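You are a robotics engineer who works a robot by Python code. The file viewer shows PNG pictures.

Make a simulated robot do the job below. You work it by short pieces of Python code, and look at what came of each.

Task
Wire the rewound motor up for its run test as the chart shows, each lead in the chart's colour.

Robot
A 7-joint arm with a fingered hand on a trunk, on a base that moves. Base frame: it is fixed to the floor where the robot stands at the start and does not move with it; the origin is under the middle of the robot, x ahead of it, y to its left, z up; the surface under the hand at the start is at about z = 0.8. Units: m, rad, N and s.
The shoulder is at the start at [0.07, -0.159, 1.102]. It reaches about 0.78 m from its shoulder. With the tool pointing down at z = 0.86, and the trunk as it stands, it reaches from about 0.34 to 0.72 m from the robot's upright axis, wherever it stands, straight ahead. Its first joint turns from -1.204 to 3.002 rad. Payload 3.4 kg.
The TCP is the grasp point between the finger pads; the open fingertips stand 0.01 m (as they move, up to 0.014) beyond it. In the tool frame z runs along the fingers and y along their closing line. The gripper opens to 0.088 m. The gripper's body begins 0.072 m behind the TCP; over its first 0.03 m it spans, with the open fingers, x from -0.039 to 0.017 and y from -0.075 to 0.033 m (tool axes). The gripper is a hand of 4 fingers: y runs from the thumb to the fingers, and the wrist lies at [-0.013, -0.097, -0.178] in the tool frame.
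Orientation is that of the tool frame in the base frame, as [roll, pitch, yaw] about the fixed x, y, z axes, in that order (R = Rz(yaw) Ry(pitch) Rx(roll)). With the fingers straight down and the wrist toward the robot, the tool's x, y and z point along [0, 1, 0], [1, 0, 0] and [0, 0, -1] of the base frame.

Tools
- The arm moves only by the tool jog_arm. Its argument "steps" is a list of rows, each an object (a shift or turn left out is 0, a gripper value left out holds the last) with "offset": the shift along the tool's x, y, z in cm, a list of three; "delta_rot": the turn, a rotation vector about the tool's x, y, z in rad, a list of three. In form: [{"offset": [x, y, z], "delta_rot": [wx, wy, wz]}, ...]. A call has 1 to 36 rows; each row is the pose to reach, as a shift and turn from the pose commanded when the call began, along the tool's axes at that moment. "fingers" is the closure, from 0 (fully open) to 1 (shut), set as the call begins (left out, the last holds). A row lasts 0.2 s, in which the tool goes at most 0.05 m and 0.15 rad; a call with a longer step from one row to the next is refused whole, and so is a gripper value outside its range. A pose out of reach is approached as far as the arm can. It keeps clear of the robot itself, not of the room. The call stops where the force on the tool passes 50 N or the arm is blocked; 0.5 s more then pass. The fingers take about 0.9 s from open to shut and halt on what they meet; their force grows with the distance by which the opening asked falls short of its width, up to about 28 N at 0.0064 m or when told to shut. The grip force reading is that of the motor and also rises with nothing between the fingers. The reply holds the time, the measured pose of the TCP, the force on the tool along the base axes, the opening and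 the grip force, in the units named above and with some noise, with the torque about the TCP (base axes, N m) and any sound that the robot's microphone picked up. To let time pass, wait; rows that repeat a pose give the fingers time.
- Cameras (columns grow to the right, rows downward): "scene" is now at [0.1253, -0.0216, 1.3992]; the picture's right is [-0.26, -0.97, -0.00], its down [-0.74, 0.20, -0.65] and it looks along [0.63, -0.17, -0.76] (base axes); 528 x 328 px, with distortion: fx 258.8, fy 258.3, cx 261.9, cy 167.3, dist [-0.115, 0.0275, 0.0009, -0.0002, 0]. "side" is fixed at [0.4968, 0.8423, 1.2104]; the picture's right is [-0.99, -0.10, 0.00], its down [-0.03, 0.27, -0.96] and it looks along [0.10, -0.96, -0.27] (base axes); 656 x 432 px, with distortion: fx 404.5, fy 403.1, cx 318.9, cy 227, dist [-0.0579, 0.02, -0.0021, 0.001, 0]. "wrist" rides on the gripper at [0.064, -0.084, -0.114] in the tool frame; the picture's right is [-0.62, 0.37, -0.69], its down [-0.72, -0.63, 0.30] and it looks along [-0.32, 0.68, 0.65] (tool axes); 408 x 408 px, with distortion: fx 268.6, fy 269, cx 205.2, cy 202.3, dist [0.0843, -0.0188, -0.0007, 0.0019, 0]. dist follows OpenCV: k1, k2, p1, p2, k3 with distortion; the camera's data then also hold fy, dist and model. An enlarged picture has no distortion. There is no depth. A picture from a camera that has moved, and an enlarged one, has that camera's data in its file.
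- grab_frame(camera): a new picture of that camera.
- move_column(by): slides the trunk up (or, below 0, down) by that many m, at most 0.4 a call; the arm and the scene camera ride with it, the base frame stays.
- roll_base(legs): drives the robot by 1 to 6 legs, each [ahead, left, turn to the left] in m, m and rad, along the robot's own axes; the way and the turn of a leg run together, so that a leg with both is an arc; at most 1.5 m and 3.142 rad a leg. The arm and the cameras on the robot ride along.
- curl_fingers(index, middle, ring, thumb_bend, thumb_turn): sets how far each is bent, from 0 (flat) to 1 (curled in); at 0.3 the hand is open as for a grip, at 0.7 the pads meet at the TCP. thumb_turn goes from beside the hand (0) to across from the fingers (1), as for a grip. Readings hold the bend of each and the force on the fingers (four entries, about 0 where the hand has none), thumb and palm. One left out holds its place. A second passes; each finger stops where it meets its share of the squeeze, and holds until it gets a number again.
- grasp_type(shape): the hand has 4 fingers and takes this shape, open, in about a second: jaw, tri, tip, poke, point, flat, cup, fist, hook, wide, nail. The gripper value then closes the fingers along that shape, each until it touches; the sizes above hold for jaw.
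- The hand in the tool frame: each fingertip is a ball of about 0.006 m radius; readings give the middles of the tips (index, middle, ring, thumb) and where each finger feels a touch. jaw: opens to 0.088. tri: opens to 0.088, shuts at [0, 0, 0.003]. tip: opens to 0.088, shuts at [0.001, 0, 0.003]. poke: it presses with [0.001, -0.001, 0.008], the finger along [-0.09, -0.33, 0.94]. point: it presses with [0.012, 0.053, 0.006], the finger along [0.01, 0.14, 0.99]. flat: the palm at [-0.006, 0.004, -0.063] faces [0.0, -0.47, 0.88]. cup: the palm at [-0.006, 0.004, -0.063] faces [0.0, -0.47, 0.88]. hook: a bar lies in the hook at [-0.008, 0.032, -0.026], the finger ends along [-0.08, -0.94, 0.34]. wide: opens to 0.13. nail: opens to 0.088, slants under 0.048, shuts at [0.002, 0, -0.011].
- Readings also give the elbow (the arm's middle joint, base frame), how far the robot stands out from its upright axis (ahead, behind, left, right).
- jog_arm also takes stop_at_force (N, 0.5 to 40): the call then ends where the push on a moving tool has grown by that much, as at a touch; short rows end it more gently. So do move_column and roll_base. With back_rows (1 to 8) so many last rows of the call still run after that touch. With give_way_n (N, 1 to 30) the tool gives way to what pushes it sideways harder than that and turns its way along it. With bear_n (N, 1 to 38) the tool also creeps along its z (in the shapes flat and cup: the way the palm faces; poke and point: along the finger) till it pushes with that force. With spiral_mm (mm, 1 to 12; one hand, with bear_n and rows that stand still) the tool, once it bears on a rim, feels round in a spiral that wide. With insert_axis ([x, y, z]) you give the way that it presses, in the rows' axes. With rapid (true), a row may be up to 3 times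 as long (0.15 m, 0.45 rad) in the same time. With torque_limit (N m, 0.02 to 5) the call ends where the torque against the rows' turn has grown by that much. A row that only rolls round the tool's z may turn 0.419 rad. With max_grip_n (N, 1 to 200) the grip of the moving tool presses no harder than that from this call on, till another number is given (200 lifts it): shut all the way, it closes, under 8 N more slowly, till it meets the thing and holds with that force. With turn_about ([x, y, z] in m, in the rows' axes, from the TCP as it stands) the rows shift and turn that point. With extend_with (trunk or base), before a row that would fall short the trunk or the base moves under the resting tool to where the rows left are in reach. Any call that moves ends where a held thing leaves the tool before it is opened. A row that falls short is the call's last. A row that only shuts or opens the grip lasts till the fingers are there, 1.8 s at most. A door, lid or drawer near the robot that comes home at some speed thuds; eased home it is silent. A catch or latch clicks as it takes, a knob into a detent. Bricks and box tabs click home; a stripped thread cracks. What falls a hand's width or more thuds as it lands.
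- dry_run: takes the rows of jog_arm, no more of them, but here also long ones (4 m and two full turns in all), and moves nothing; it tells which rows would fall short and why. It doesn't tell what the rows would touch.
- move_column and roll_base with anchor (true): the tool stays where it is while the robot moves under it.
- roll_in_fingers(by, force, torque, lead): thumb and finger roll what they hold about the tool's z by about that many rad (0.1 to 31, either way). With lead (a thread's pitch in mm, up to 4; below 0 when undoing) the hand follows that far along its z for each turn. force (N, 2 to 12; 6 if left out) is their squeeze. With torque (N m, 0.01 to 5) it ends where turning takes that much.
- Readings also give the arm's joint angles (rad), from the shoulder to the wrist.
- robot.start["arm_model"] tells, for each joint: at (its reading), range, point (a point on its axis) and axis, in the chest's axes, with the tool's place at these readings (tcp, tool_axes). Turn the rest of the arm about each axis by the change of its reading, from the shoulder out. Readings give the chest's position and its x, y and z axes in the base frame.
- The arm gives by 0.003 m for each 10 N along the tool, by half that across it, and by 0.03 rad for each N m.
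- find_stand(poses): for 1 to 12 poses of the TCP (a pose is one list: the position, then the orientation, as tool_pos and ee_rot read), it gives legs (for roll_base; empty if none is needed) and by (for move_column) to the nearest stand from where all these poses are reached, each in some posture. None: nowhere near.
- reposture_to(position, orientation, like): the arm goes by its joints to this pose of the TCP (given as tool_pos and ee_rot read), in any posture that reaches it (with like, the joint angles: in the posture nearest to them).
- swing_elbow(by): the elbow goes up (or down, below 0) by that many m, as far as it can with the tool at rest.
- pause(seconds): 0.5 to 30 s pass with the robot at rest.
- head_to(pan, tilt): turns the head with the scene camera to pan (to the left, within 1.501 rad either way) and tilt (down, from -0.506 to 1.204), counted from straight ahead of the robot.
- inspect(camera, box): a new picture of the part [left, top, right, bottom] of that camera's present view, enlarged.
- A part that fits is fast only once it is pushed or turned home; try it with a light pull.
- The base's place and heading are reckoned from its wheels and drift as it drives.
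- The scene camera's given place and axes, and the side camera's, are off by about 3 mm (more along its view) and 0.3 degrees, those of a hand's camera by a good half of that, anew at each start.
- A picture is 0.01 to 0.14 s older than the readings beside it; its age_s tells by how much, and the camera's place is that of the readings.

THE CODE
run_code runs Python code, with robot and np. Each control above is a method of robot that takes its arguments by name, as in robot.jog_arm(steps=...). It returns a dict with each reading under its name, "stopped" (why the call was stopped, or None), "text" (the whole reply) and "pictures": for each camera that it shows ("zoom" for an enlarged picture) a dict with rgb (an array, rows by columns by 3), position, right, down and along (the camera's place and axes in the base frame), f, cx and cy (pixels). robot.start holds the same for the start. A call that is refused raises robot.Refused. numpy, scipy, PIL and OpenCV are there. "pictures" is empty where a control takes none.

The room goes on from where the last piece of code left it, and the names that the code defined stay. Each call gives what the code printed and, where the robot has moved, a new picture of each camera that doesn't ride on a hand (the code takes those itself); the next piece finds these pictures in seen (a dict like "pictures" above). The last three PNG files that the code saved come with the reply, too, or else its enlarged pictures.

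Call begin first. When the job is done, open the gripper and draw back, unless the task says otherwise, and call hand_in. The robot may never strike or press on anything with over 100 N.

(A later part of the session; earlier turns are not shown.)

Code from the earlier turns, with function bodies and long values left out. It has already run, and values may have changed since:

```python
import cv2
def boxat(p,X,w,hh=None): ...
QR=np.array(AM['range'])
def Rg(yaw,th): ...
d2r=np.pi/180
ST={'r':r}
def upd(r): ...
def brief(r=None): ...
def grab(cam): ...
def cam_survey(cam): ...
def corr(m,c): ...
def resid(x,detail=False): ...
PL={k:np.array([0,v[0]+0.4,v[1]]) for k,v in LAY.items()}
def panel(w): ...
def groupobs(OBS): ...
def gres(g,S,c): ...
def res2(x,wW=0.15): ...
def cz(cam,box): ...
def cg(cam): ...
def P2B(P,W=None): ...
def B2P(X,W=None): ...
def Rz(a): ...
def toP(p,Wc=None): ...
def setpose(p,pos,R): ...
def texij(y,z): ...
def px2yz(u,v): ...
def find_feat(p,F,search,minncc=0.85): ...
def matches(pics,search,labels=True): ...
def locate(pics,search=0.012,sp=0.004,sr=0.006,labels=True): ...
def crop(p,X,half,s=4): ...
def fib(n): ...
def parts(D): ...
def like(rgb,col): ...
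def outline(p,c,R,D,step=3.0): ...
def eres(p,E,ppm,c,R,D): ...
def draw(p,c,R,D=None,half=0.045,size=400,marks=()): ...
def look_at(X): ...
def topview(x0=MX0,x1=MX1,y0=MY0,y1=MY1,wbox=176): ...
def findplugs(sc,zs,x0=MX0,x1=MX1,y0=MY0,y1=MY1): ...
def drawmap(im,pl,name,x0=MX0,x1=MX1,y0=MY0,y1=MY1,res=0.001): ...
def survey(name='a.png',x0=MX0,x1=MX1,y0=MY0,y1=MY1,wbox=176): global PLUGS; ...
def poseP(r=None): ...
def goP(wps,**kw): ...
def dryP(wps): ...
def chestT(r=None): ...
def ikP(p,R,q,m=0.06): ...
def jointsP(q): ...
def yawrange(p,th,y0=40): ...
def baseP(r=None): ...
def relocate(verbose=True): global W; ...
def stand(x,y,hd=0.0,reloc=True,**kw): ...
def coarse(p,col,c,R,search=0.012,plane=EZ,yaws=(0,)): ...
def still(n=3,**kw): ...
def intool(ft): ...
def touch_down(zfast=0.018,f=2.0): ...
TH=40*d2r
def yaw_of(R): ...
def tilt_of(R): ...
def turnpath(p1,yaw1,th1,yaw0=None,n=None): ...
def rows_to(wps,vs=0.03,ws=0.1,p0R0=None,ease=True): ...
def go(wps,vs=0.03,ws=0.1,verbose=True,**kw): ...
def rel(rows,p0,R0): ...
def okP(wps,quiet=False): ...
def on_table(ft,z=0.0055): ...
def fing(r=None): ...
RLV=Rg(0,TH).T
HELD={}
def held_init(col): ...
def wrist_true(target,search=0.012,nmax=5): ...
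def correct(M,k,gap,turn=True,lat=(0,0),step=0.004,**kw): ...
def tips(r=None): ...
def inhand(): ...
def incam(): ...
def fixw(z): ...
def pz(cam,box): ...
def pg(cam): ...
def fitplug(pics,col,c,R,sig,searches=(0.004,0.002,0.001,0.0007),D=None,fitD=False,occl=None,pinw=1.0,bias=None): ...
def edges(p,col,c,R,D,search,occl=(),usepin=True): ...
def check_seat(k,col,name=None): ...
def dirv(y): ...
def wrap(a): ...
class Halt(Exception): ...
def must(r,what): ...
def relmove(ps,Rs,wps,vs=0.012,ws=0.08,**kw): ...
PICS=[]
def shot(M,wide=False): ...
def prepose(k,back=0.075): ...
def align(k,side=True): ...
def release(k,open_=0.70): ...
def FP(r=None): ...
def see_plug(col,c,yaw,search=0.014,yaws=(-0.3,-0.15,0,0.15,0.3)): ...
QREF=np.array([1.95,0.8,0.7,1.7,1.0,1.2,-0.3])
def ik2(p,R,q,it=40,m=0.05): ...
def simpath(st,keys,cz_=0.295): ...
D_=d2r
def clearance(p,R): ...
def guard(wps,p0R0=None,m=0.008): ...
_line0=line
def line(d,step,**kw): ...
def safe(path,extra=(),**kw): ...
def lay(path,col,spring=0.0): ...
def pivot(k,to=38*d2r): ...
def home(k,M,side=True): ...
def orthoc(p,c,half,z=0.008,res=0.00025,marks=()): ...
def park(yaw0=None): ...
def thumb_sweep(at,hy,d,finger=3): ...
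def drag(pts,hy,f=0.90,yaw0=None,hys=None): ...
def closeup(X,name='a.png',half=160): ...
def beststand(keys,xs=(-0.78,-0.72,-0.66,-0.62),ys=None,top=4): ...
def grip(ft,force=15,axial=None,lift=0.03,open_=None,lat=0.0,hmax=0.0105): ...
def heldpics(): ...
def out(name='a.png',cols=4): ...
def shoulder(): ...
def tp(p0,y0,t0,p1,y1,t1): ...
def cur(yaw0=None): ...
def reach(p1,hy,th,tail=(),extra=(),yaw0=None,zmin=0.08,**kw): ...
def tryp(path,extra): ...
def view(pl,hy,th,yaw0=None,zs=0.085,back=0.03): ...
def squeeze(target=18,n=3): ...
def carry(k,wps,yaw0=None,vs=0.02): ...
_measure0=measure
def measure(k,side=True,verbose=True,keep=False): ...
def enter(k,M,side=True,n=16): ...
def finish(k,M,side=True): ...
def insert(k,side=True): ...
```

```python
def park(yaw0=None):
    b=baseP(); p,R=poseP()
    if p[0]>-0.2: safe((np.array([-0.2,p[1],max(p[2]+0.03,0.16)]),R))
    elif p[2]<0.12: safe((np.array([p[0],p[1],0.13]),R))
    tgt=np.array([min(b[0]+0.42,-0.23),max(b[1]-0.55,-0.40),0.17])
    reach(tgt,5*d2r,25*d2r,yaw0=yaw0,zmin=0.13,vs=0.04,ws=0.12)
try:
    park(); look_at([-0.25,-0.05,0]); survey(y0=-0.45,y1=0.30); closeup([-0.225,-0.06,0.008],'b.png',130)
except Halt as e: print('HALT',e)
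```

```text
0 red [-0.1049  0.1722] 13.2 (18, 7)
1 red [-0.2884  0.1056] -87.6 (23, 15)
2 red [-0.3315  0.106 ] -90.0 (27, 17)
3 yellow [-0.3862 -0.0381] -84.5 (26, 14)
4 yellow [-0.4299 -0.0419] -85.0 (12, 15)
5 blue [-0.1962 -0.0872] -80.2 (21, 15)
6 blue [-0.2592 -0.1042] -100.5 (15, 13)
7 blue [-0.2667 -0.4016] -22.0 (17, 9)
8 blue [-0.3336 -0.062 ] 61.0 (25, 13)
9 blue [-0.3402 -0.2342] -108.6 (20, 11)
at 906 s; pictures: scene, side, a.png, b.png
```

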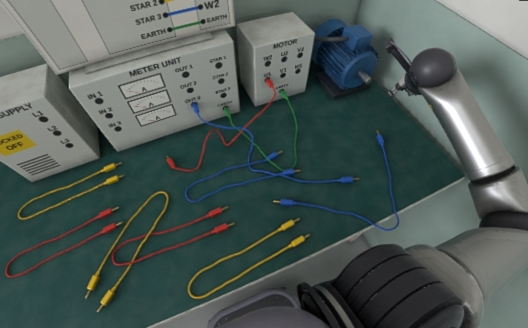

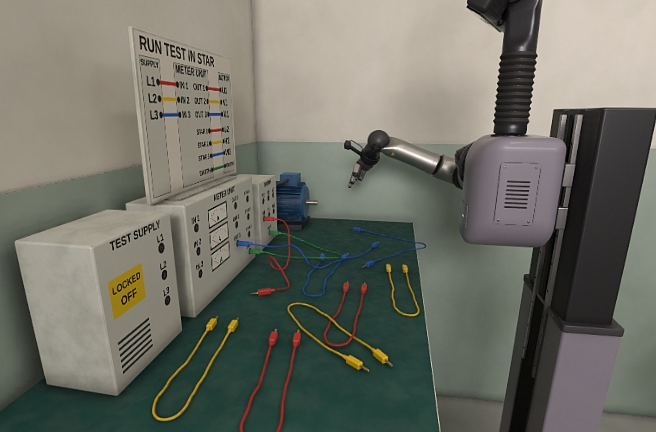

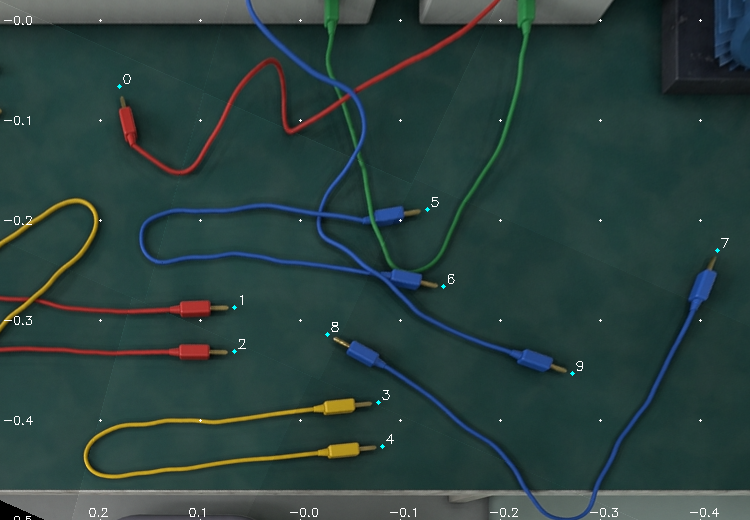

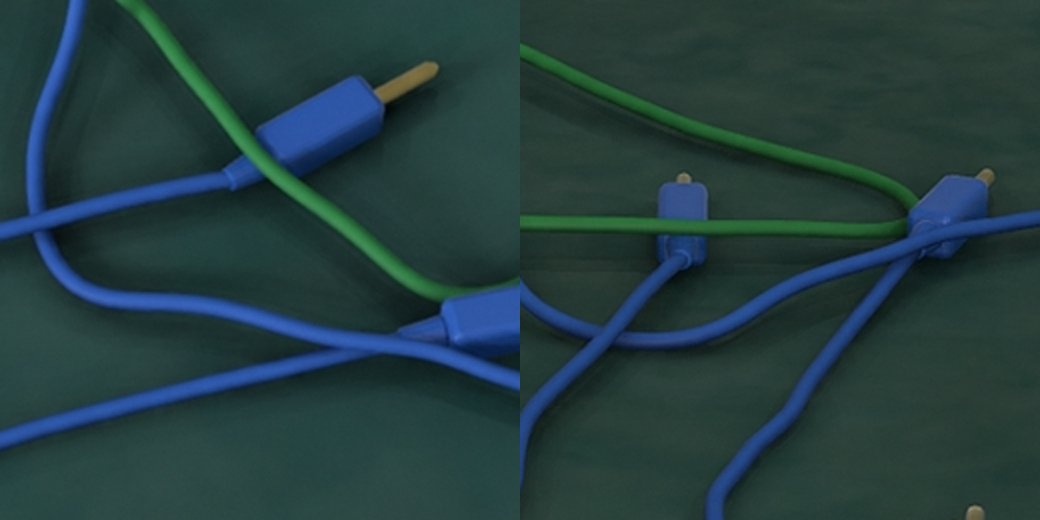

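```python
def lift_cable(at,hy,path,yaw0=None,f=0.76,look=True):
    Rt=Rg(hy,0); at=np.array(at,float)
    reach(np.r_[at,0.09],hy,0,[(np.r_[at,0.035],Rt)],[(np.r_[at,0.004],Rt)],yaw0=yaw0)
    upd(robot.grasp_type(shape='nail')); still(4,fingers=f)
    w=pg('wrist'); z=pz('wrist',boxat(w,np.r_[at,0.008],200)); p,R=poseP(); tp_=[p+R@np.array(ST['r']['fingertips'][i]) for i in(0,3)]
    PICS.append(orthoc(z,np.r_[at,0],0.045,z=0.008,marks=[(t,0.0065) for t in tp_]))
def cable_go(path):
    z0=poseP()[0][2]; _line0([0,0,0.008-z0],0.004,stop_at_force=3)
    r=_line0([0,0,-0.016],0.0008,stop_at_force=2); print('touch',poseP()[0],r.get('touch')); _line0([0,0,0.001],0.001)
    still(7,fingers=1.0,max_grip_n=3); fing()
    r=_line0([0,0,0.03],0.004,stop_at_force=3); print(r['stopped'])
    w=pg('wrist'); PICS.append(cv2.resize(w['rgb'][120:380,60:320],(360,360)))
    R=poseP()[1]; r=goP([(np.array(p,float),R) for p in path],vs=0.008,stop_at_force=3)
    still(5,fingers=0.6); line([0,0,0.06],0.01); upd(robot.grasp_type(shape='tip')); still(3,fingers=0.66)
try:
    lift_cable([-0.225,-0.081],22*d2r,None)
except Halt as e: print('HALT',e)
out()
```

```text
at 913 s; pictures: scene, side, a.png
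```

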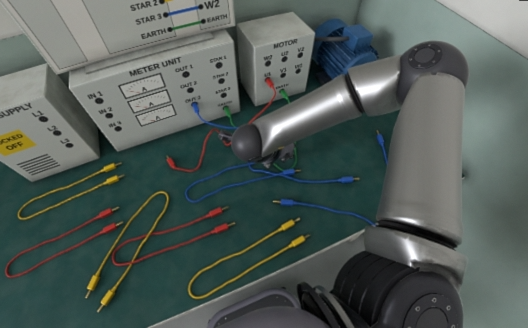

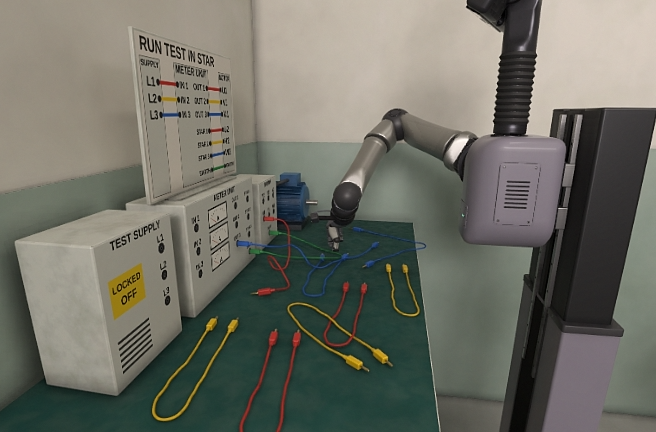

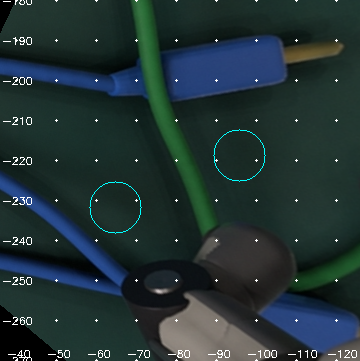

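```python
try:
    line([-0.002,-0.002,0],0.002)
    cable_go([[-0.19,-0.125,0.04],[-0.135,-0.125,0.035],[-0.125,-0.125,0.02]])
    out('b.png'); park(); look_at([-0.25,-0.05,0]); survey(y0=-0.45,y1=0.30)
except Halt as e: print('HALT',e); out()
```

```text
touch [-0.2281 -0.0828 -0.0021] None
open 0.0001 ff [0.0, 0.0, 0.0, 0.0, 0.0, 0.0] tips [0.0029, 0.0021, -0.0094] [0.0027, -0.0093, -0.0106] touch None F [-0.05, 0.08, 0.36]
None
0 red [-0.1055  0.1722] 13.5 (19, 5)
1 red [-0.2882  0.1055] -87.8 (26, 16)
2 red [-0.3313  0.1062] -90.2 (25, 17)
3 yellow [-0.386  -0.0381] -84.5 (27, 13)
4 yellow [-0.4296 -0.0422] -84.9 (15, 15)
5 blue [-0.196 -0.087] -79.8 (19, 9)
6 blue [-0.259  -0.1042] -101.1 (18, 14)
7 blue [-0.2662 -0.4017] -22.0 (19, 10)
8 blue [-0.3335 -0.0621] 60.9 (23, 14)
9 blue [-0.34  -0.234] -108.6 (19, 14)
at 941 s; pictures: scene, side, b.png, a.png
```

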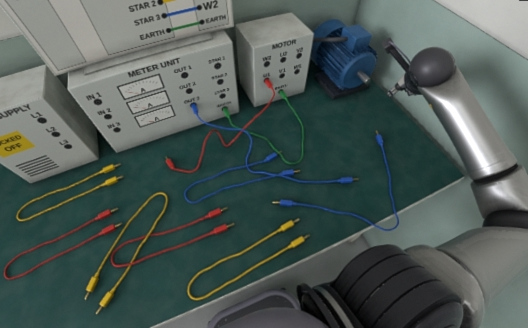

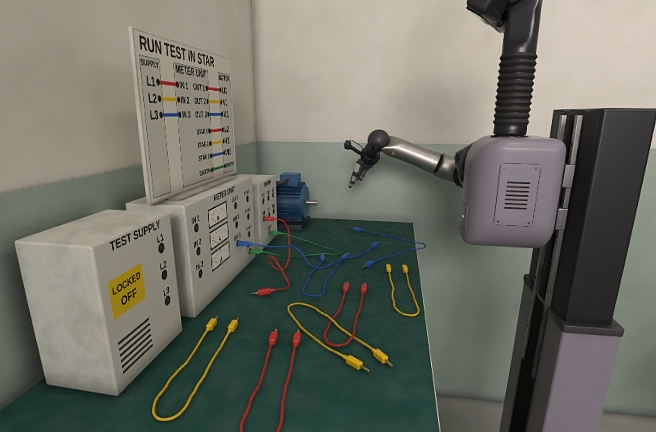

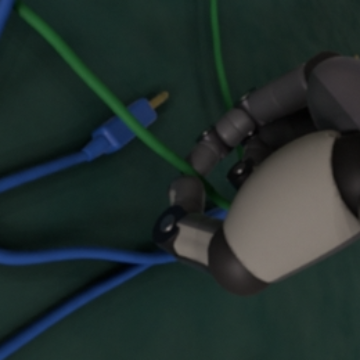

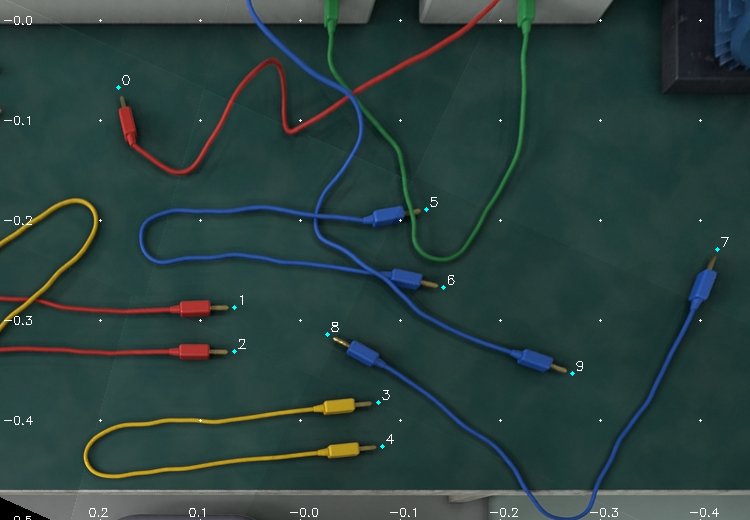

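```python
PP_=[dict(d) for d in PLUGS]
try:
    pl=PP_[5]; ft=view(pl,pl['yaw'],TH); brief()
    grip(ft,force=14,axial=-0.0065,lift=0.005); line(-0.022*dirv(ft['yaw'])+[0,0,0.003],0.004); line([0,0,0.06],0.008); heldpics()
    carry('S3',[[-0.15,-0.04,0.11]])
    insert('S3')
except Halt as e:
    print('HALT',e)
    if ST['M']['k']=='S3': shot(ST['M'],True)
out(cols=5)
```

```text
seen: [-0.1983 -0.0849  0.0061] d [-2.3  2.   0.1] yaw -79.9 roll,pitch [ 0.2 -0.4] [(62, 30)] [0.037] score 0.74
t 945.8 p [0.5934, -0.2324, 0.844] rpy [-3.141, -0.698, -1.482] F [0.1, -0.1, 0.7] open 0.0307 q [1.843, 0.176, 0.628, 1.292, 2.101, 1.768, 0.831] elb [0.4791, -0.2211, 1.1491] chest [0.1527, -0.0016, 1.0969] stop None
down: 5.0 mm over the plug axis, Fz 6.5 touch [True, False, False, True]
 squeeze 13.6 (limit 26)
open 0.0003 ff [13.6, 0.0, 0.0, 0.0, 13.6, 0.0] tips [0.0, 0.0101, 0.0039] [0.0024, -0.009, 0.0027] touch [[0.0014, 0.0069, 0.0039], None, None, [0.0018, -0.0051, 0.0039]] F [-0.09, 0.17, 0.04]
HALT bad grip
at 961 s; pictures: scene, side, a.png
```

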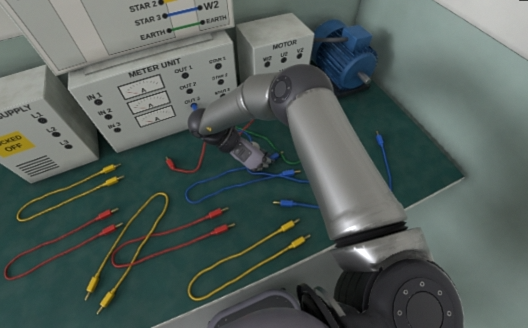

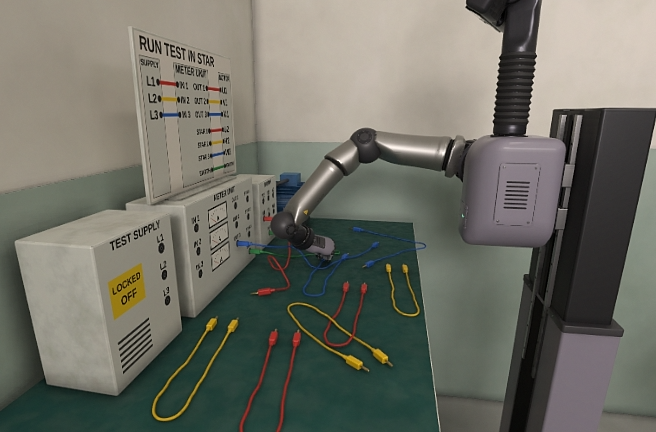

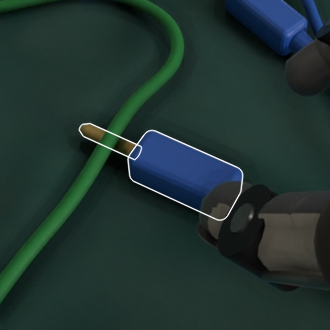

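```python
def holding(r=None):
    r=r or ST['r']; t=r.get('touch')
    if not t or t[0] is None or t[3] is None: return False
    return 0.009<abs(t[0][1]-t[3][1])<0.0155 and r['finger forces'][0]>3
def set_held(ft):
    held_init(ft['col']); lv=Rg(0,ft['th']).T; HELD['c']=lv@np.array([0.006,0.0005,-0.0045]); HELD['R']=lv.copy(); HELD['rev']=abs(wrap(ft['hy']-ft['yaw']))>1.5
def grip(ft,force=14,axial=None,lift=0.03,open_=None,lat=0.0,hmax=0.0105):
    if not ft['ok']: raise Halt('plug not seen well')
    th=ft['th']; Rt=Rg(ft['hy'],th); ps,Rs=poseP(); c=ft['c'].copy(); c[2]=0.5*(c[2]+0.006)
    if axial is None: axial=-0.0068 if th>0.3 else 0.0
    t=c+dirv(ft['yaw'])*axial+Rt[:,1]*(0.001-lat)
    kw={} if open_ is None else dict(fingers=open_)
    z1=max(ps[2]-0.004,c[2]+0.028); guard([(np.r_[t[:2],z1],Rt),(np.r_[t[:2],0.012],Rt)])
    must(relmove(ps,Rs,[(np.r_[t[:2],z1],Rt)],**kw),'over the plug')
    r=line([0,0,-(z1-(c[2]+0.014))],0.004,stop_at_force=3.5)
    if r['stopped']: raise Halt('touched early at %s, %s'%(poseP()[0],r.get('touch')))
    r=line([0,0,-0.014],0.0007,stop_at_force=2.0); hgt=poseP()[0][2]-c[2]
    if hgt>hmax: raise Halt('touched high %.4f %s'%(hgt,r.get('touch')))
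    r=still(3,fingers=0.76)
    for i in range(4):
        if FP()[2]>1.8: break
        r=line([0,0,-0.001],0.001,hold=3)
    if FP()[2]>5: r=line([0,0,0.0007],0.001,hold=3)
    tc=r.get('touch') or [None]*4
    print('down: %.1f mm over the plug axis, Fz %.1f'%((poseP()[0][2]-c[2])*1e3,FP()[2]),'touch',[int(t is not None) for t in tc])
    r=still(6,fingers=1.0,max_grip_n=8)
    line([0,0,0.005],0.002); squeeze(force)
    if lift>0.006: r=line([0,0,lift-0.005],0.005,hold=2,stop_at_force=6)
    must(ST['r'],'lift')
    if not holding(): fing(); raise Halt('bad grip')
    set_held(ft)
def attempt(fn,k=None,cols=5):
    try: fn()
    except Halt as e:
        print('HALT',e)
        if k and ST['M']['k']==k: shot(ST['M'],True)
    out(cols=cols)
def job():
    set_held(ft); print(holding())
    line(-0.022*dirv(ft['yaw'])+[0,0,0.003],0.004); line([0,0,0.06],0.008); heldpics()
    carry('S3',[[-0.15,-0.04,0.11]])
    insert('S3')
attempt(job,'S3')
```

```text
True
carried: q [2.14, 0.243, 0.55, 1.747, 1.241, 1.227, 0.161] open 0.0003 ff 14.0 F [-0.6  0.   0.1]
 tip [-30.1   1.    3.7] yaw 3.2 pit 0.8 | loc 14 0.11 | fit [(39, 55), (28, 23)] | hand [ 9.8 -1.9 -5.8] [ 2 -1  3] F [-0.2 -0.2 -0.1]
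 tip [-12.4  -1.1   0.4] yaw -1.7 pit 0.2 | loc 13 0.02 | fit [(40, 54), (26, 22)] | hand [10.1 -2.1 -5.3] [ 2 -1  1] F [0.5 0.3 0.2]
 tip [-4.5  0.  -0.8] yaw 0.1 pit -0.4 | loc 14 0.03 | fit [(40, 54), (26, 23)] | hand [10.  -2.  -5.5] [ 3 -1  2] F [ 0.3 -0.1 -0.5]
 tip [-0.9 -2.1  0.7] yaw 0.3 pit -0.2 | loc 14 0.02 | fit [(40, 49), (26, 22)] | hand [10.  -2.1 -5.5] [ 3 -1  2] F [ 0.  -0.4  0.1]
 tip [-1.6  0.9 -0.4] yaw 0.5 pit -0.0 | loc 14 0.03 | fit [(40, 54), (26, 23)] | hand [10.1 -2.1 -5.6] [ 3 -1  2] F [-0.5  0.  -0.3]
 tip [-2.  -0.4  0.7] yaw 0.4 pit -0.0 | loc 14 0.03 | fit [(40, 54), (26, 23)] | hand [10.  -2.1 -5.6] [ 3 -1  2] F [-0.2  0.  -0.4]
 tip [2.3 0.2 0. ] yaw -0.6 pit -0.5 | loc 14 0.02 | fit [(40, 39), (26, 15)] | hand [10.  -2.3 -5.7] [ 3 -1  1] F [-0.  -0.2 -0.3]
 squeeze 21.1 (limit 18)
 tip [ 6.1 -0.2 -0.2] yaw 0.5 pit -1.2 | loc 14 0.05 | fit [(38, 27), (24, 12)] | hand [ 9.1 -2.7 -5.9] [3 0 2] F [-2.9 -0.7 -0.1]
 tip [17.9 -0.  -0.4] yaw 0.6 pit -1.6 | loc 12 0.04 | fit [(38, 0), (24, 0)] | hand [ 8.8 -2.7 -6. ] [3 0 2] F [-9.3  1.  -0.9]
 heard ['snap']
S3 seat: gap 0.0 mm dz 0.2 [(46, 0)]
DONE S3
at 999 s; pictures: scene, side, a.png
```

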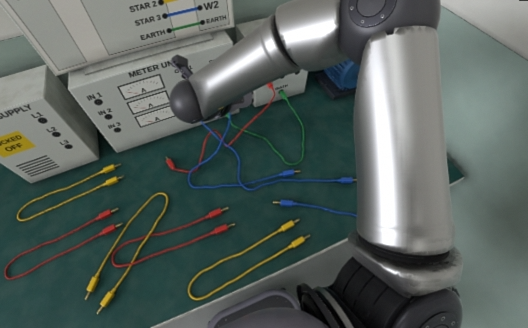

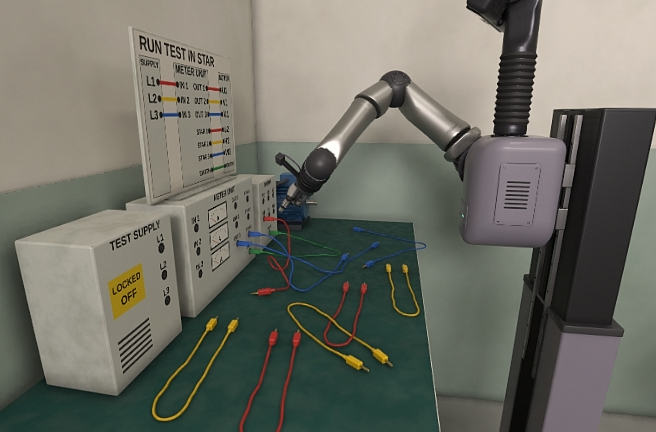

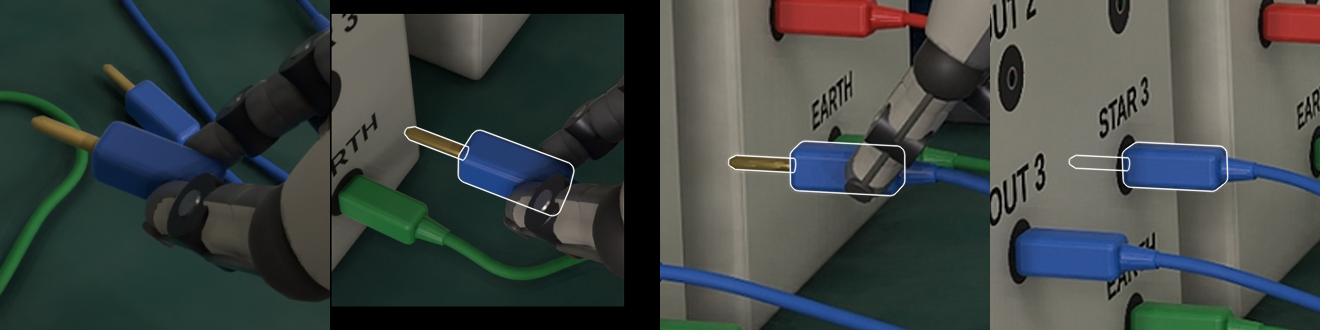

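```python
def job():
    line([-0.08,-0.03,0.01],0.02)
    pl=PP_[9]; ft=view(pl,pl['yaw'],TH)
    grip(ft); line([0,0,0.05],0.008)
    carry('W1',[[-0.17,-0.27,0.11]])
    insert('W1')
    out('b.png',5); park(); look_at([-0.25,-0.05,0]); survey('c.png',y0=-0.45,y1=0.30)
attempt(job,'W1')
```

```text
seen: [-0.3411 -0.2317  0.0059] d [-1.   2.4 -0.1] yaw -112.9 roll,pitch [0.4 0.1] [(64, 42)] [0.031] score 0.78
down: 4.8 mm over the plug axis, Fz 2.3 touch [1, 0, 0, 1]
 squeeze 11.4 (limit 200)
carried: q [2.342, 0.613, 0.068, 1.705, 0.969, 0.773, -0.005] open 0.0079 ff 10.9 F [-0.9 -0.3 -0.4]
 tip [-31.  -10.6   2.9] yaw -8.8 pit 1.9 | loc 3 0.01 | fit [(41, 50), (20, 18)] | hand [ 9.8 -3.8 -3.9] [ 8 -2 -9] F [ 0.1  0.2 -0. ]
 tip [-13.7   5.8   0.4] yaw 6.1 pit 0.6 | loc 6 0.02 | fit [(40, 52), (23, 20)] | hand [ 9.  -3.  -4.8] [ 7 -3 -3] F [ 0.  -0.1  0. ]
 tip [-5.8  7.  -1. ] yaw 10.1 pit -0.5 | loc 7 0.01 | fit [(38, 50), (18, 15)] | hand [ 8.  -1.6 -5.4] [ 6 -2  7] F [-0.   0.2  0. ]
 tip [-2.1 -4.9  1.7] yaw -6.3 pit 0.5 | loc 7 0.01 | fit [(40, 55), (18, 17)] | hand [ 8.8 -2.2 -4.7] [ 5 -3  1] F [-0.3 -0.1  0.1]
 tip [-2.3  0.3  0.2] yaw -0.5 pit 0.5 | loc 7 0.01 | fit [(40, 55), (20, 19)] | hand [ 8.9 -2.3 -4.8] [ 5 -3  1] F [-0.8  0.1 -0.1]
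 tip [ 0.3  0.5 -0.1] yaw -0.4 pit 0.8 | loc 7 0.01 | fit [(40, 46), (21, 15)] | hand [ 8.9 -2.4 -4.8] [ 4 -3  1] F [ 0.4 -0.2 -0.4]
 tip [ 2.3 -0.1 -0.2] yaw 0.1 pit 0.9 | loc 7 0.01 | fit [(40, 39), (19, 13)] | hand [ 8.7 -2.1 -4.7] [ 4 -3  1] F [-0.1  0.2 -0.6]
 squeeze 17.9 (limit 18)
 tip [ 6.6 -0.2 -0.1] yaw -0.6 pit -0.3 | loc 8 0.03 | fit [(39, 25), (20, 9)] | hand [ 7.9 -2.4 -4.9] [ 3 -2  1] F [-3.4 -0.2 -0. ]
 tip [17.9 -0.3 -0.2] yaw 0.5 pit -0.9 | loc 8 0.02 | fit [(37, 0), (19, 0)] | hand [ 7.1 -2.1 -5.1] [ 3 -2  2] F [-9.6  1.   0. ]
 heard ['snap']
W1 seat: gap 0.1 mm dz 0.3 [(38, 0)]
DONE W1
0 red [-0.1049  0.1723] 13.3 (19, 7)
1 red [-0.2882  0.1056] -87.8 (25, 17)
2 red [-0.3312  0.1064] -90.3 (24, 17)
3 yellow [-0.386 -0.038] -84.6 (27, 15)
4 yellow [-0.4295 -0.0425] -85.0 (14, 14)
5 blue [-0.2589 -0.1044] -101.5 (21, 15)
6 blue [-0.2661 -0.4016] -21.8 (17, 9)
7 blue [-0.3333 -0.0619] 61.1 (22, 13)
at 1068 s; pictures: scene, side, b.png, c.png, a.png
```

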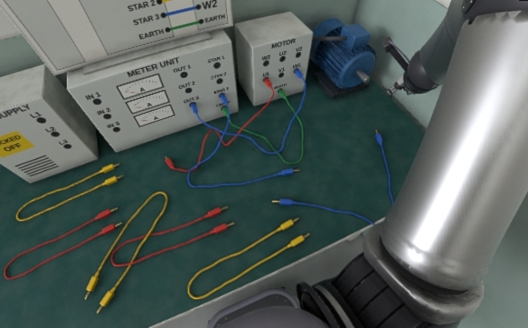

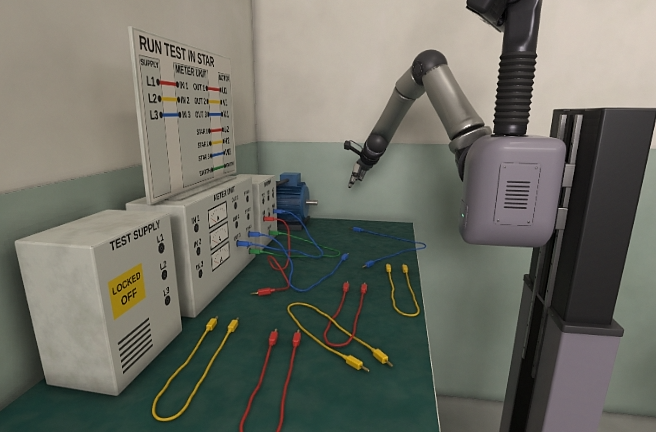

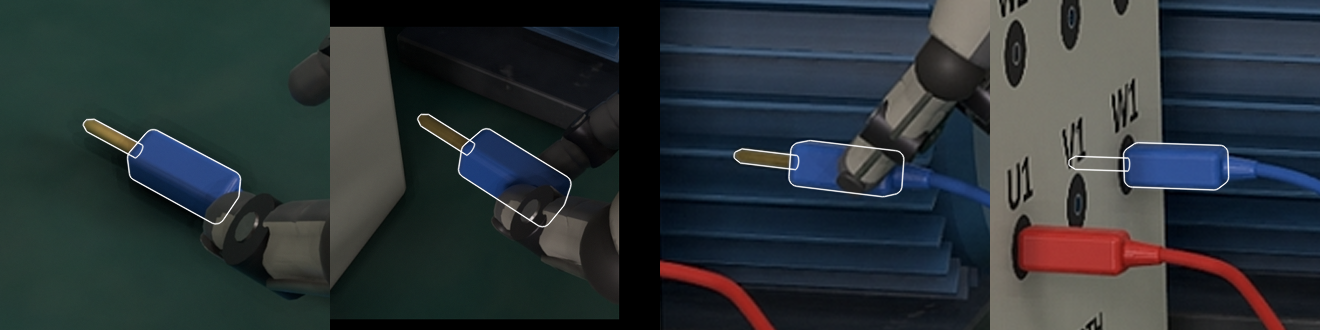

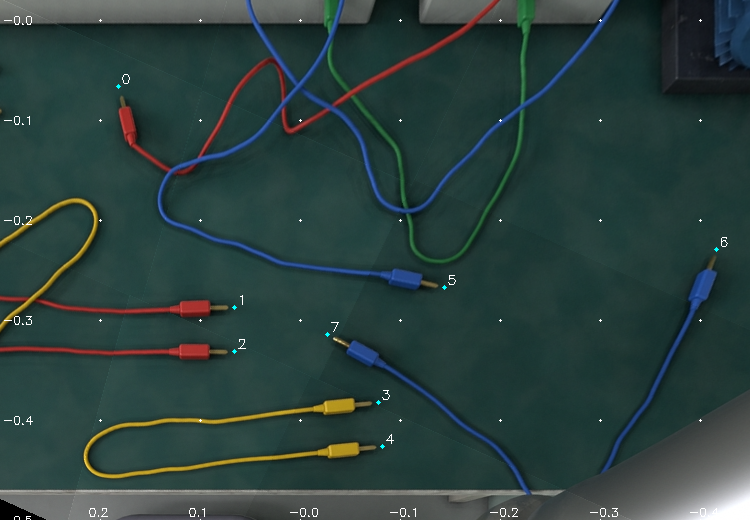

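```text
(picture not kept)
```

```python
PP_=[dict(d) for d in PLUGS]
def simpath(st,keys,cz_=0.295):
    cp=np.array([st[0],st[1],cz_]); hd=st[2] if len(st)>2 else 0; cR=Rz(hd)
    prev=(cp+cR@[0.52,-0.18,0]-[0,0,cz_-0.09],hd+0.0,0.6); q,ok=ik2(cR.T@(prev[0]-cp),cR.T@Rg(prev[1],prev[2]),QREF,it=80); worst=9; jump=0; res=[]
    for kf in keys:
        n=int(max(np.linalg.norm(np.array(kf[0])-prev[0])/0.05,abs(kf[1]-prev[1])/0.15,abs(kf[2]-prev[2])/0.15))+1
        for s in np.arange(1,n+1)/n:
            p=prev[0]+(np.array(kf[0])-prev[0])*s; R=Rg(prev[1]+(kf[1]-prev[1])*s,prev[2]+(kf[2]-prev[2])*s)
            q2,ok=ik2(cR.T@(p-cp),cR.T@R,q)
            if not ok: return None
            jump=max(jump,np.abs(q2-q).max()); q=q2; worst=min(worst,np.minimum(q-QR[:,0],QR[:,1]-q).min())
        prev=(np.array(kf[0]),kf[1],kf[2]); res.append(np.round(q,1).tolist())
    return round(worst,2),round(jump,2),res
beststand([([-0.43,-0.04,0.012],-85*D_,TH),([-0.40,-0.05,0.16],-70*D_,TH),([-0.2,-0.2,0.14],0,TH),([-0.02,-0.21,0.10],0,TH)],xs=(-0.8,-0.74,-0.68),ys=(0.15,0.25,0.35))
beststand([([-0.43,-0.04,0.012],-85*D_,TH),([-0.40,-0.05,0.16],-70*D_,TH),([-0.25,-0.1,0.14],0,TH)],xs=(-0.86,-0.8,-0.74),ys=(0.15,0.25,0.35))
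beststand([([-0.386,-0.04,0.012],-85*D_,TH),([-0.36,-0.05,0.14],-70*D_,TH),([-0.15,0.05,0.15],0,TH),([-0.02,0.06,0.14],0,TH)],xs=(-0.8,-0.74,-0.68),ys=(0.15,0.25,0.35))
out()
```

```text
(0.31, 0.37, -0.74, 0.15, 0.9, [[1.9, 0.3, 0.6, 1.9, 2.1, 1.5, 1.3], [2.4, 0.3, 0.6, 2.1, 2.2, 1.7, 1.0], [2.4, 1.0, 0.4, 2.0, 0.8, 1.3, -0.3], [1.8, 0.5, 0.8, 0.9, 1.2, 0.9, -0.6]])
(0.14, 0.34, -0.68, 0.15, 1.3, [[1.9, 0.4, 0.6, 2.1, 2.1, 1.4, 1.5], [2.4, 0.4, 0.7, 2.3, 2.2, 1.7, 1.2], [2.7, 1.2, 0.2, 2.2, 0.8, 1.4, -0.3], [1.9, 0.8, 0.7, 1.3, 1.0, 1.0, -0.4]])
(0.11, 0.37, -0.68, 0.25, 1.1, [[2.1, 0.6, 0.3, 2.2, 1.9, 1.4, 1.3], [2.7, 0.6, 0.3, 2.4, 2.0, 1.6, 0.9], [2.6, 0.3, -0.5, 2.0, 0.5, 0.4, 0.7], [1.8, -0.0, -0.9, 1.1, 1.1, -0.2, 0.9]])
(0.29, 0.55, -0.74, 0.25, 0.5, [[2.0, 0.5, 0.4, 2.0, 2.0, 1.5, 1.1], [2.6, 0.5, 0.3, 2.2, 2.0, 1.6, 0.8], [2.7, 1.1, 0.1, 1.8, 0.9, 0.9, -0.4], [1.6, 0.5, 0.8, 0.5, 1.4, 0.7, -1.0]])
(0.42, 0.15, -0.86, 0.35, 1.3, [[1.9, 0.5, 0.3, 1.3, 1.9, 1.5, 0.6], [2.4, 0.5, 0.2, 1.6, 1.9, 1.6, 0.3], [2.2, 1.0, 0.5, 1.5, 0.9, 0.9, -0.6]])
(0.38, 0.17, -0.8, 0.25, 1.7, [[2.0, 0.5, 0.4, 1.7, 2.0, 1.5, 1.0], [2.5, 0.4, 0.3, 1.9, 2.0, 1.6, 0.6], [2.4, 1.0, 0.5, 1.9, 0.9, 1.2, -0.3]])
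(0.37, 0.21, -0.8, 0.35, 1.7, [[2.0, 0.6, 0.2, 1.7, 1.9, 1.5, 0.8], [2.5, 0.5, 0.1, 1.8, 1.9, 1.5, 0.4], [2.5, 1.2, 0.3, 1.8, 0.8, 1.0, -0.5]])
(0.35, 0.14, -0.86, 0.25, 1.4, [[1.9, 0.4, 0.4, 1.4, 2.1, 1.6, 0.8], [2.3, 0.3, 0.3, 1.6, 2.1, 1.7, 0.5], [2.2, 0.8, 0.5, 1.7, 1.0, 1.1, -0.3]])
(0.34, 0.26, -0.68, 0.15, 1.3, [[1.9, 0.4, 0.6, 2.0, 2.1, 1.5, 1.3], [2.4, 0.4, 0.6, 2.2, 2.2, 1.7, 1.1], [2.3, 0.2, 0.7, 1.9, 1.4, 1.4, 0.2], [2.0, 0.1, 0.8, 1.3, 1.3, 1.4, -0.2]])
(0.43, 0.32, -0.74, 0.35, 1.0, [[2.1, 0.6, 0.2, 1.7, 1.8, 1.5, 0.8], [2.5, 0.6, 0.1, 1.9, 1.8, 1.5, 0.5], [2.3, 0.8, 0.6, 1.8, 1.0, 1.2, -0.2], [1.9, 0.4, 0.8, 1.0, 1.2, 1.1, -0.5]])
(0.27, 0.24, -0.68, 0.25, 1.4, [[2.1, 0.5, 0.4, 2.0, 1.9, 1.4, 1.2], [2.6, 0.5, 0.3, 2.2, 2.0, 1.6, 0.9], [2.3, 0.6, 0.6, 2.1, 1.1, 1.4, 0.1], [2.0, 0.4, 0.7, 1.4, 1.2, 1.3, -0.2]])
(0.27, 0.24, -0.68, 0.35, 1.4, [[2.2, 0.7, 0.1, 2.0, 1.8, 1.4, 0.9], [2.7, 0.5, -0.1, 2.2, 1.8, 1.4, 0.6], [2.4, 0.9, 0.5, 2.1, 0.9, 1.3, -0.1], [2.0, 0.6, 0.7, 1.4, 1.1, 1.2, -0.4]])
at 1068 s; pictures: a.png
```

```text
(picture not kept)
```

```python
def job():
    stand(-0.82,0.24)
    pl=PP_[4]; ft=view(pl,pl['yaw'],TH); brief()
    grip(ft,open_=0.70)
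    safe(turnpath([-0.42,-0.03,0.14],-70*d2r,TH),vs=0.015)
    reach([-0.345,-0.075,0.16],-10*d2r,TH,zmin=0.15,vs=0.015); print(holding())
    stand(-0.66,0.13); print(poseP()[0],holding())
    carry('V1',[[-0.15,-0.205,0.14]])
    insert('V1')
    out('b.png',5); park(); look_at([-0.25,-0.05,0]); survey('c.png',y0=-0.45,y1=0.30)
attempt(job,'V1')
```

```text
relocate: n 49 med 0.04 dW [ 0.2 -0.7 -0.   0.7]
base [-0.8211  0.2416 -0.0048]
seen: [-0.4309 -0.0418  0.0059] d [-1.4  0.8 -0.1] yaw -84.3 roll,pitch [ 0.1 -0.1] [(71, 41)] [0.042] score 0.91
t 1077.1 p [0.3674, -0.162, 0.8415] rpy [3.139, -0.696, -1.571] F [-0.4, 0.5, -0.1] open 0.0303 q [2.122, -0.028, 0.105, 1.672, 2.52, 1.314, 0.698] elb [0.3118, -0.0522, 1.2218] chest [0.0027, 0.122, 1.0984] stop None
down: 4.2 mm over the plug axis, Fz 2.8 touch [1, 0, 0, 1]
 squeeze 12.1 (limit 200)
True
relocate: n 37 med 0.03 dW [ 0.1 -0.6  0.1  0.2]
base [-0.6524  0.1289 -0.002 ]
[-0.1802 -0.1851  0.1594] True
carried: q [2.33, 0.154, -0.14, 1.792, 1.119, 0.571, 0.34] open 0.0053 ff 12.9 F [ 0.1 -0.9 -1.2]
 tip [-32.7  -1.9   5.3] yaw -0.9 pit 5.3 | loc 8 0.02 | fit [(40, 56), (23, 20)] | hand [ 8.2 -2.1 -4.2] [ 1 -5 -1] F [ 0.1  0.1 -0. ]
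 tip [-11.7  -0.4   0.8] yaw -0.6 pit 0.3 | loc 8 0.01 | fit [(40, 55), (21, 19)] | hand [ 8.3 -2.  -4.1] [ 1 -5 -1] F [ 0.2  0.2 -0.3]
 tip [-5.2  0.8 -0.5] yaw -1.1 pit -0.1 | loc 9 0.02 | fit [(40, 55), (21, 19)] | hand [ 8.2 -1.9 -3.9] [ 1 -5 -2] F [-0.   0.3 -0.3]
 tip [-1.4 -0.8  0.2] yaw -1.4 pit 0.6 | loc 9 0.02 | fit [(40, 55), (22, 19)] | hand [ 8.6 -2.3 -4.1] [ 1 -6 -2] F [ 0.  -0.1 -0.3]
 tip [ 2.2 -0.4 -0. ] yaw -3.1 pit -0.8 | loc 9 0.03 | fit [(41, 39), (21, 14)] | hand [ 8.5 -2.3 -3.9] [ 2 -4 -4] F [-0.4 -0.4  0.1]
 pivoted by 3
 squeeze 19.4 (limit 18)
 tip [ 6.4 -0.2 -0.1] yaw -1.5 pit -1.4 | loc 9 0.02 | fit [(38, 24), (20, 9)] | hand [ 7.7 -2.5 -4.7] [ 2 -1 -2] F [-2.5 -0.1 -0.6]
 tip [16.3  0.1  0.1] yaw 0.1 pit -1.5 | loc 10 0.03 | fit [(37, 0), (22, 0)] | hand [ 6.6 -2.4 -5. ] [ 2 -1  0] F [-8.8 -0.4 -1.1]
 tip [17.8 -0.  -0.3] yaw -0.5 pit -1.0 | loc 9 0.03 | fit [(37, 0), (22, 0)] | hand [ 6.8 -2.5 -4.6] [ 2 -1 -1] F [-11.   -0.5   0.6]
 heard [None, None]
V1 seat: gap 0.1 mm dz 0.2 [(38, 0)]
DONE V1
0 red [-0.1057  0.1722] 13.1 (18, 6)
1 red [-0.2882  0.1053] -87.5 (23, 15)
2 red [-0.3313  0.1064] -90.1 (24, 17)
3 yellow [-0.3694 -0.0367] -40.8 (17, 14)
4 blue [-0.2589 -0.1047] -101.3 (21, 14)
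5 blue [-0.2657 -0.4015] -23.6 (17, 11)
6 blue [-0.3333 -0.062 ] 60.7 (24, 12)
at 1143 s; pictures: scene, side, b.png, c.png, a.png
```

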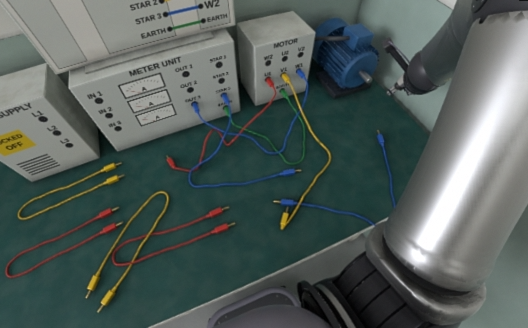

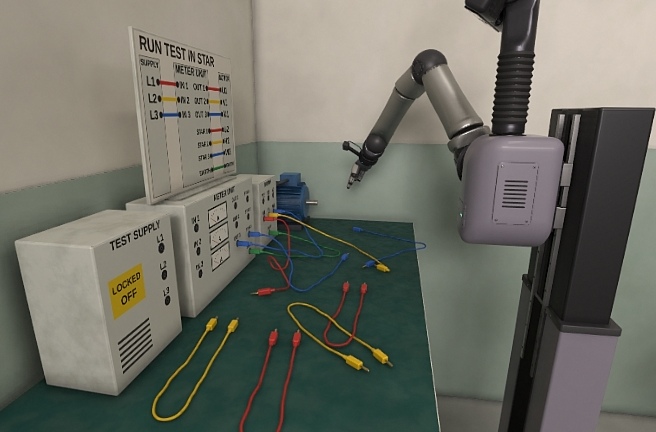

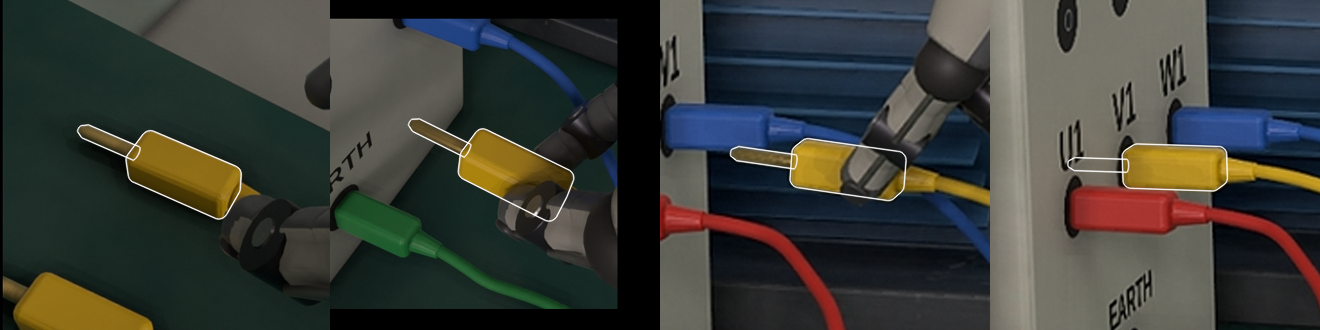

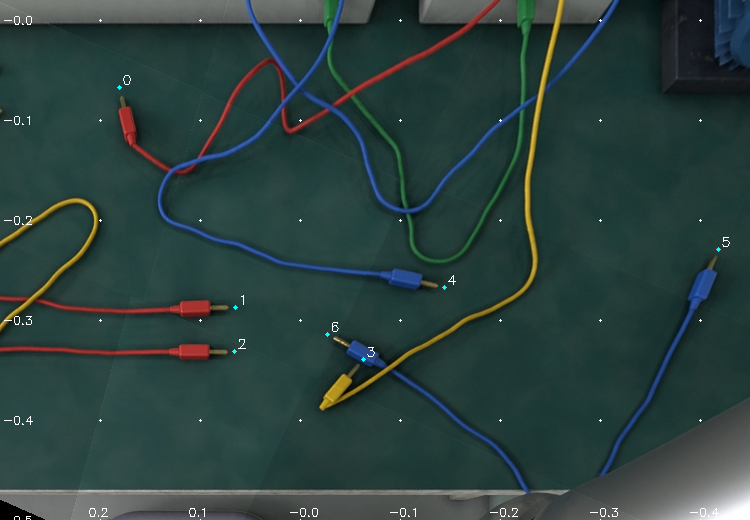

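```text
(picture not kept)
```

```python
HEARD=[]
def upd(r):
    ST['r']=r
    if r.get('heard'): HEARD.append((r['t'],r['heard'])); print('  [heard %s at %.1f]'%(r['heard'],r['t']))
    return r
def regrip(k,col):
    goal=PL[k]+[-0.015-0.007,0,0.004]; Rt=Rg(0,TH)
    reach(goal+[-0.09,0,0.06],0,TH,[(goal+[-0.03,0,0.03],Rt)],[(goal,Rt)],zmin=goal[2]+0.05,fingers=0.70)
    upd(robot.pause(seconds=0.5)); w,L,pt,Rr=wrist_true(k); print('loc',len(set(L['names'])),L['rms'])
    must(line(goal+[-0.012,0,0.012]-pt,0.004,stop_at_force=3),'approach')
    upd(robot.pause(seconds=0.5)); w,L,pt,Rr=wrist_true(k)
    must(line(goal-pt,0.002,stop_at_force=3),'approach')
    still(6,fingers=1.0,max_grip_n=14); squeeze(16); fing()
    held_init(col); HELD['c']=RLV@np.array([0.007,0,-0.004]); HELD['fresh']=False
    w,L,pt,Rr=wrist_true(k); HELD['c']=Rr.T@(PL[k]+[-0.015,0,0]-pt); HELD['R']=Rr.T.copy()
    return measure(k,keep=True)
def job():
    M=regrip('V1','yellow')
    for i in range(5):
        line([-0.0008,0,0],0.0004,hold=3); M=measure('V1')
        if FP()[0]>5 or M['e'][0]<0.017: break
    for i in range(10):
        line([0.0015,0,0],0.0005,hold=3); f=FP()[0]
        if f<-14: break
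    M=measure('V1',keep=True); release('V1'); line([-0.05,0,0.05],0.015); PICS.append(check_seat('V1','yellow')[35:365,35:365])
attempt(job,'V1')
```

```text
loc 7 0.01739863796760033
 squeeze 15.9 (limit 16)
open 0.0056 ff [16.6, 0.0, 0.1, 0.1, 15.2, 0.0] tips [0.0015, 0.0091, 0.004] [0.0001, -0.009, 0.0015] touch [[0.0022, 0.0062, 0.0036], None, None, [-0.0007, -0.0062, 0.0013]] F [0.15, -1.38, 0.14]
 tip [17.8  0.1 -0.1] yaw 0.1 pit -0.9 | loc 8 0.03 | fit [(38, 0), (20, 0)] | hand [ 6.8 -2.  -4.2] [1 0 0] F [ 0.1 -1.6 -0.1]
 tip [17.7  0.3  0.1] yaw 0.7 pit -1.0 | loc 8 0.03 | fit [(38, 0), (22, 0)] | hand [ 7.4 -1.1 -4.2] [1 1 1] F [ 1.8  1.1 -1.3]
 tip [17.6  0.2  0.2] yaw 0.4 pit -1.1 | loc 8 0.03 | fit [(38, 0), (21, 0)] | hand [ 7.7 -0.9 -4. ] [1 1 1] F [4.2 1.  0.1]
 tip [17.7  0.  -0.1] yaw -0.1 pit -1.5 | loc 8 0.03 | fit [(38, 0), (22, 0)] | hand [ 7.9 -1.1 -4.3] [2 1 0] F [ 5.8  0.2 -0.1]
 tip [18.2  0.1 -0.1] yaw 0.8 pit -1.3 | loc 10 0.03 | fit [(22, 0), (17, 0)] | hand [ 4.9 -1.1 -5. ] [2 1 1] F [-14.5   1.2  -1.2]
V1 seat: gap 0.2 mm dz 0.4 [(40, 0)]
at 1181 s; pictures: scene, side, a.png
```

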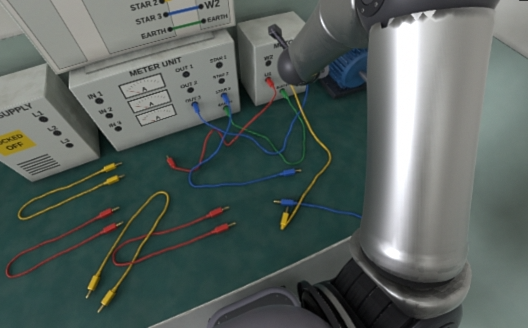

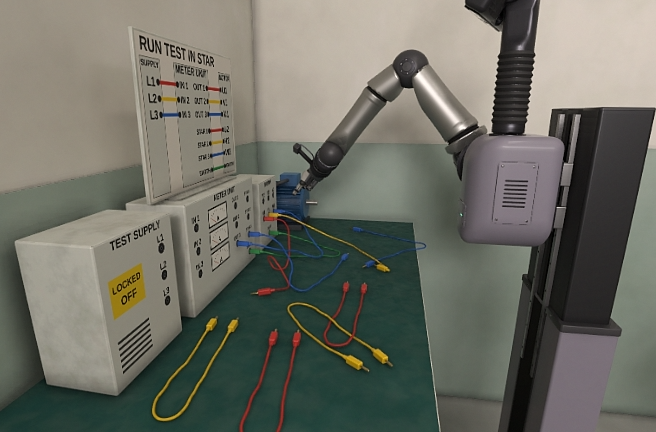

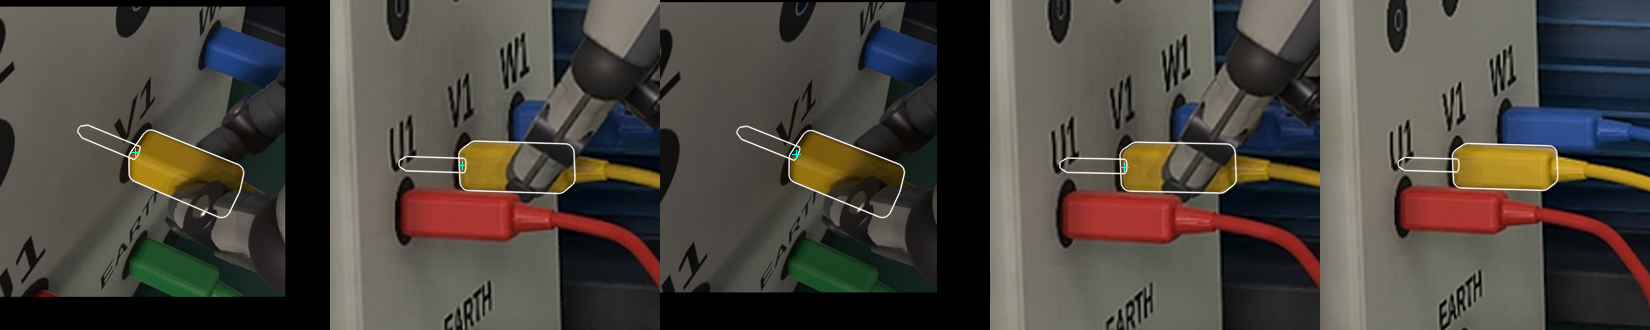

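```python
def job():
    park(); stand(-0.76,0.22); look_at([-0.35,-0.03,0]); closeup([-0.365,-0.04,0.008],'b.png',110)
attempt(job)
```

```text
relocate: n 47 med 0.05 dW [ 0.6  1.2 -0.1  0.8]
base [-0.7622  0.2252 -0.0038]
at 1190 s; pictures: scene, side, b.png, a.png
```

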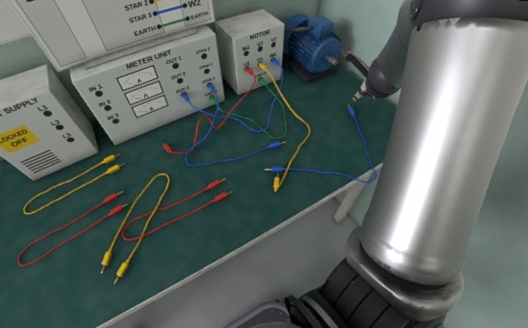

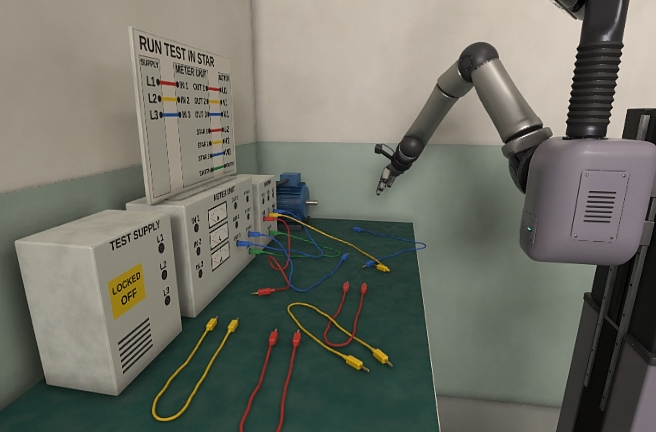

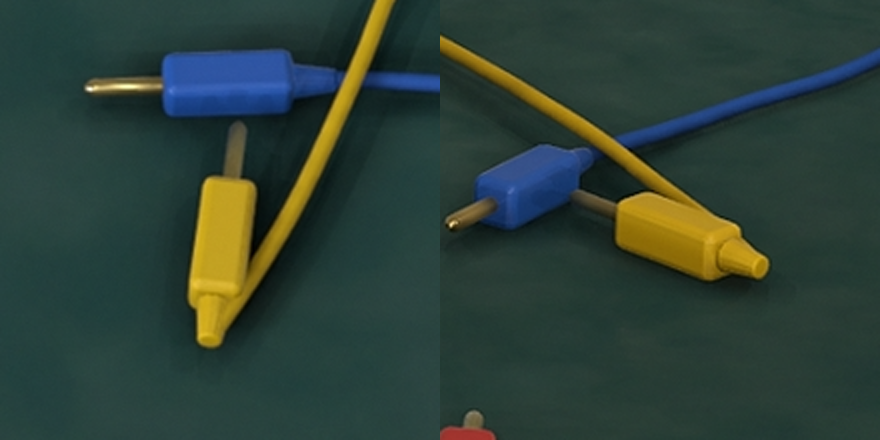

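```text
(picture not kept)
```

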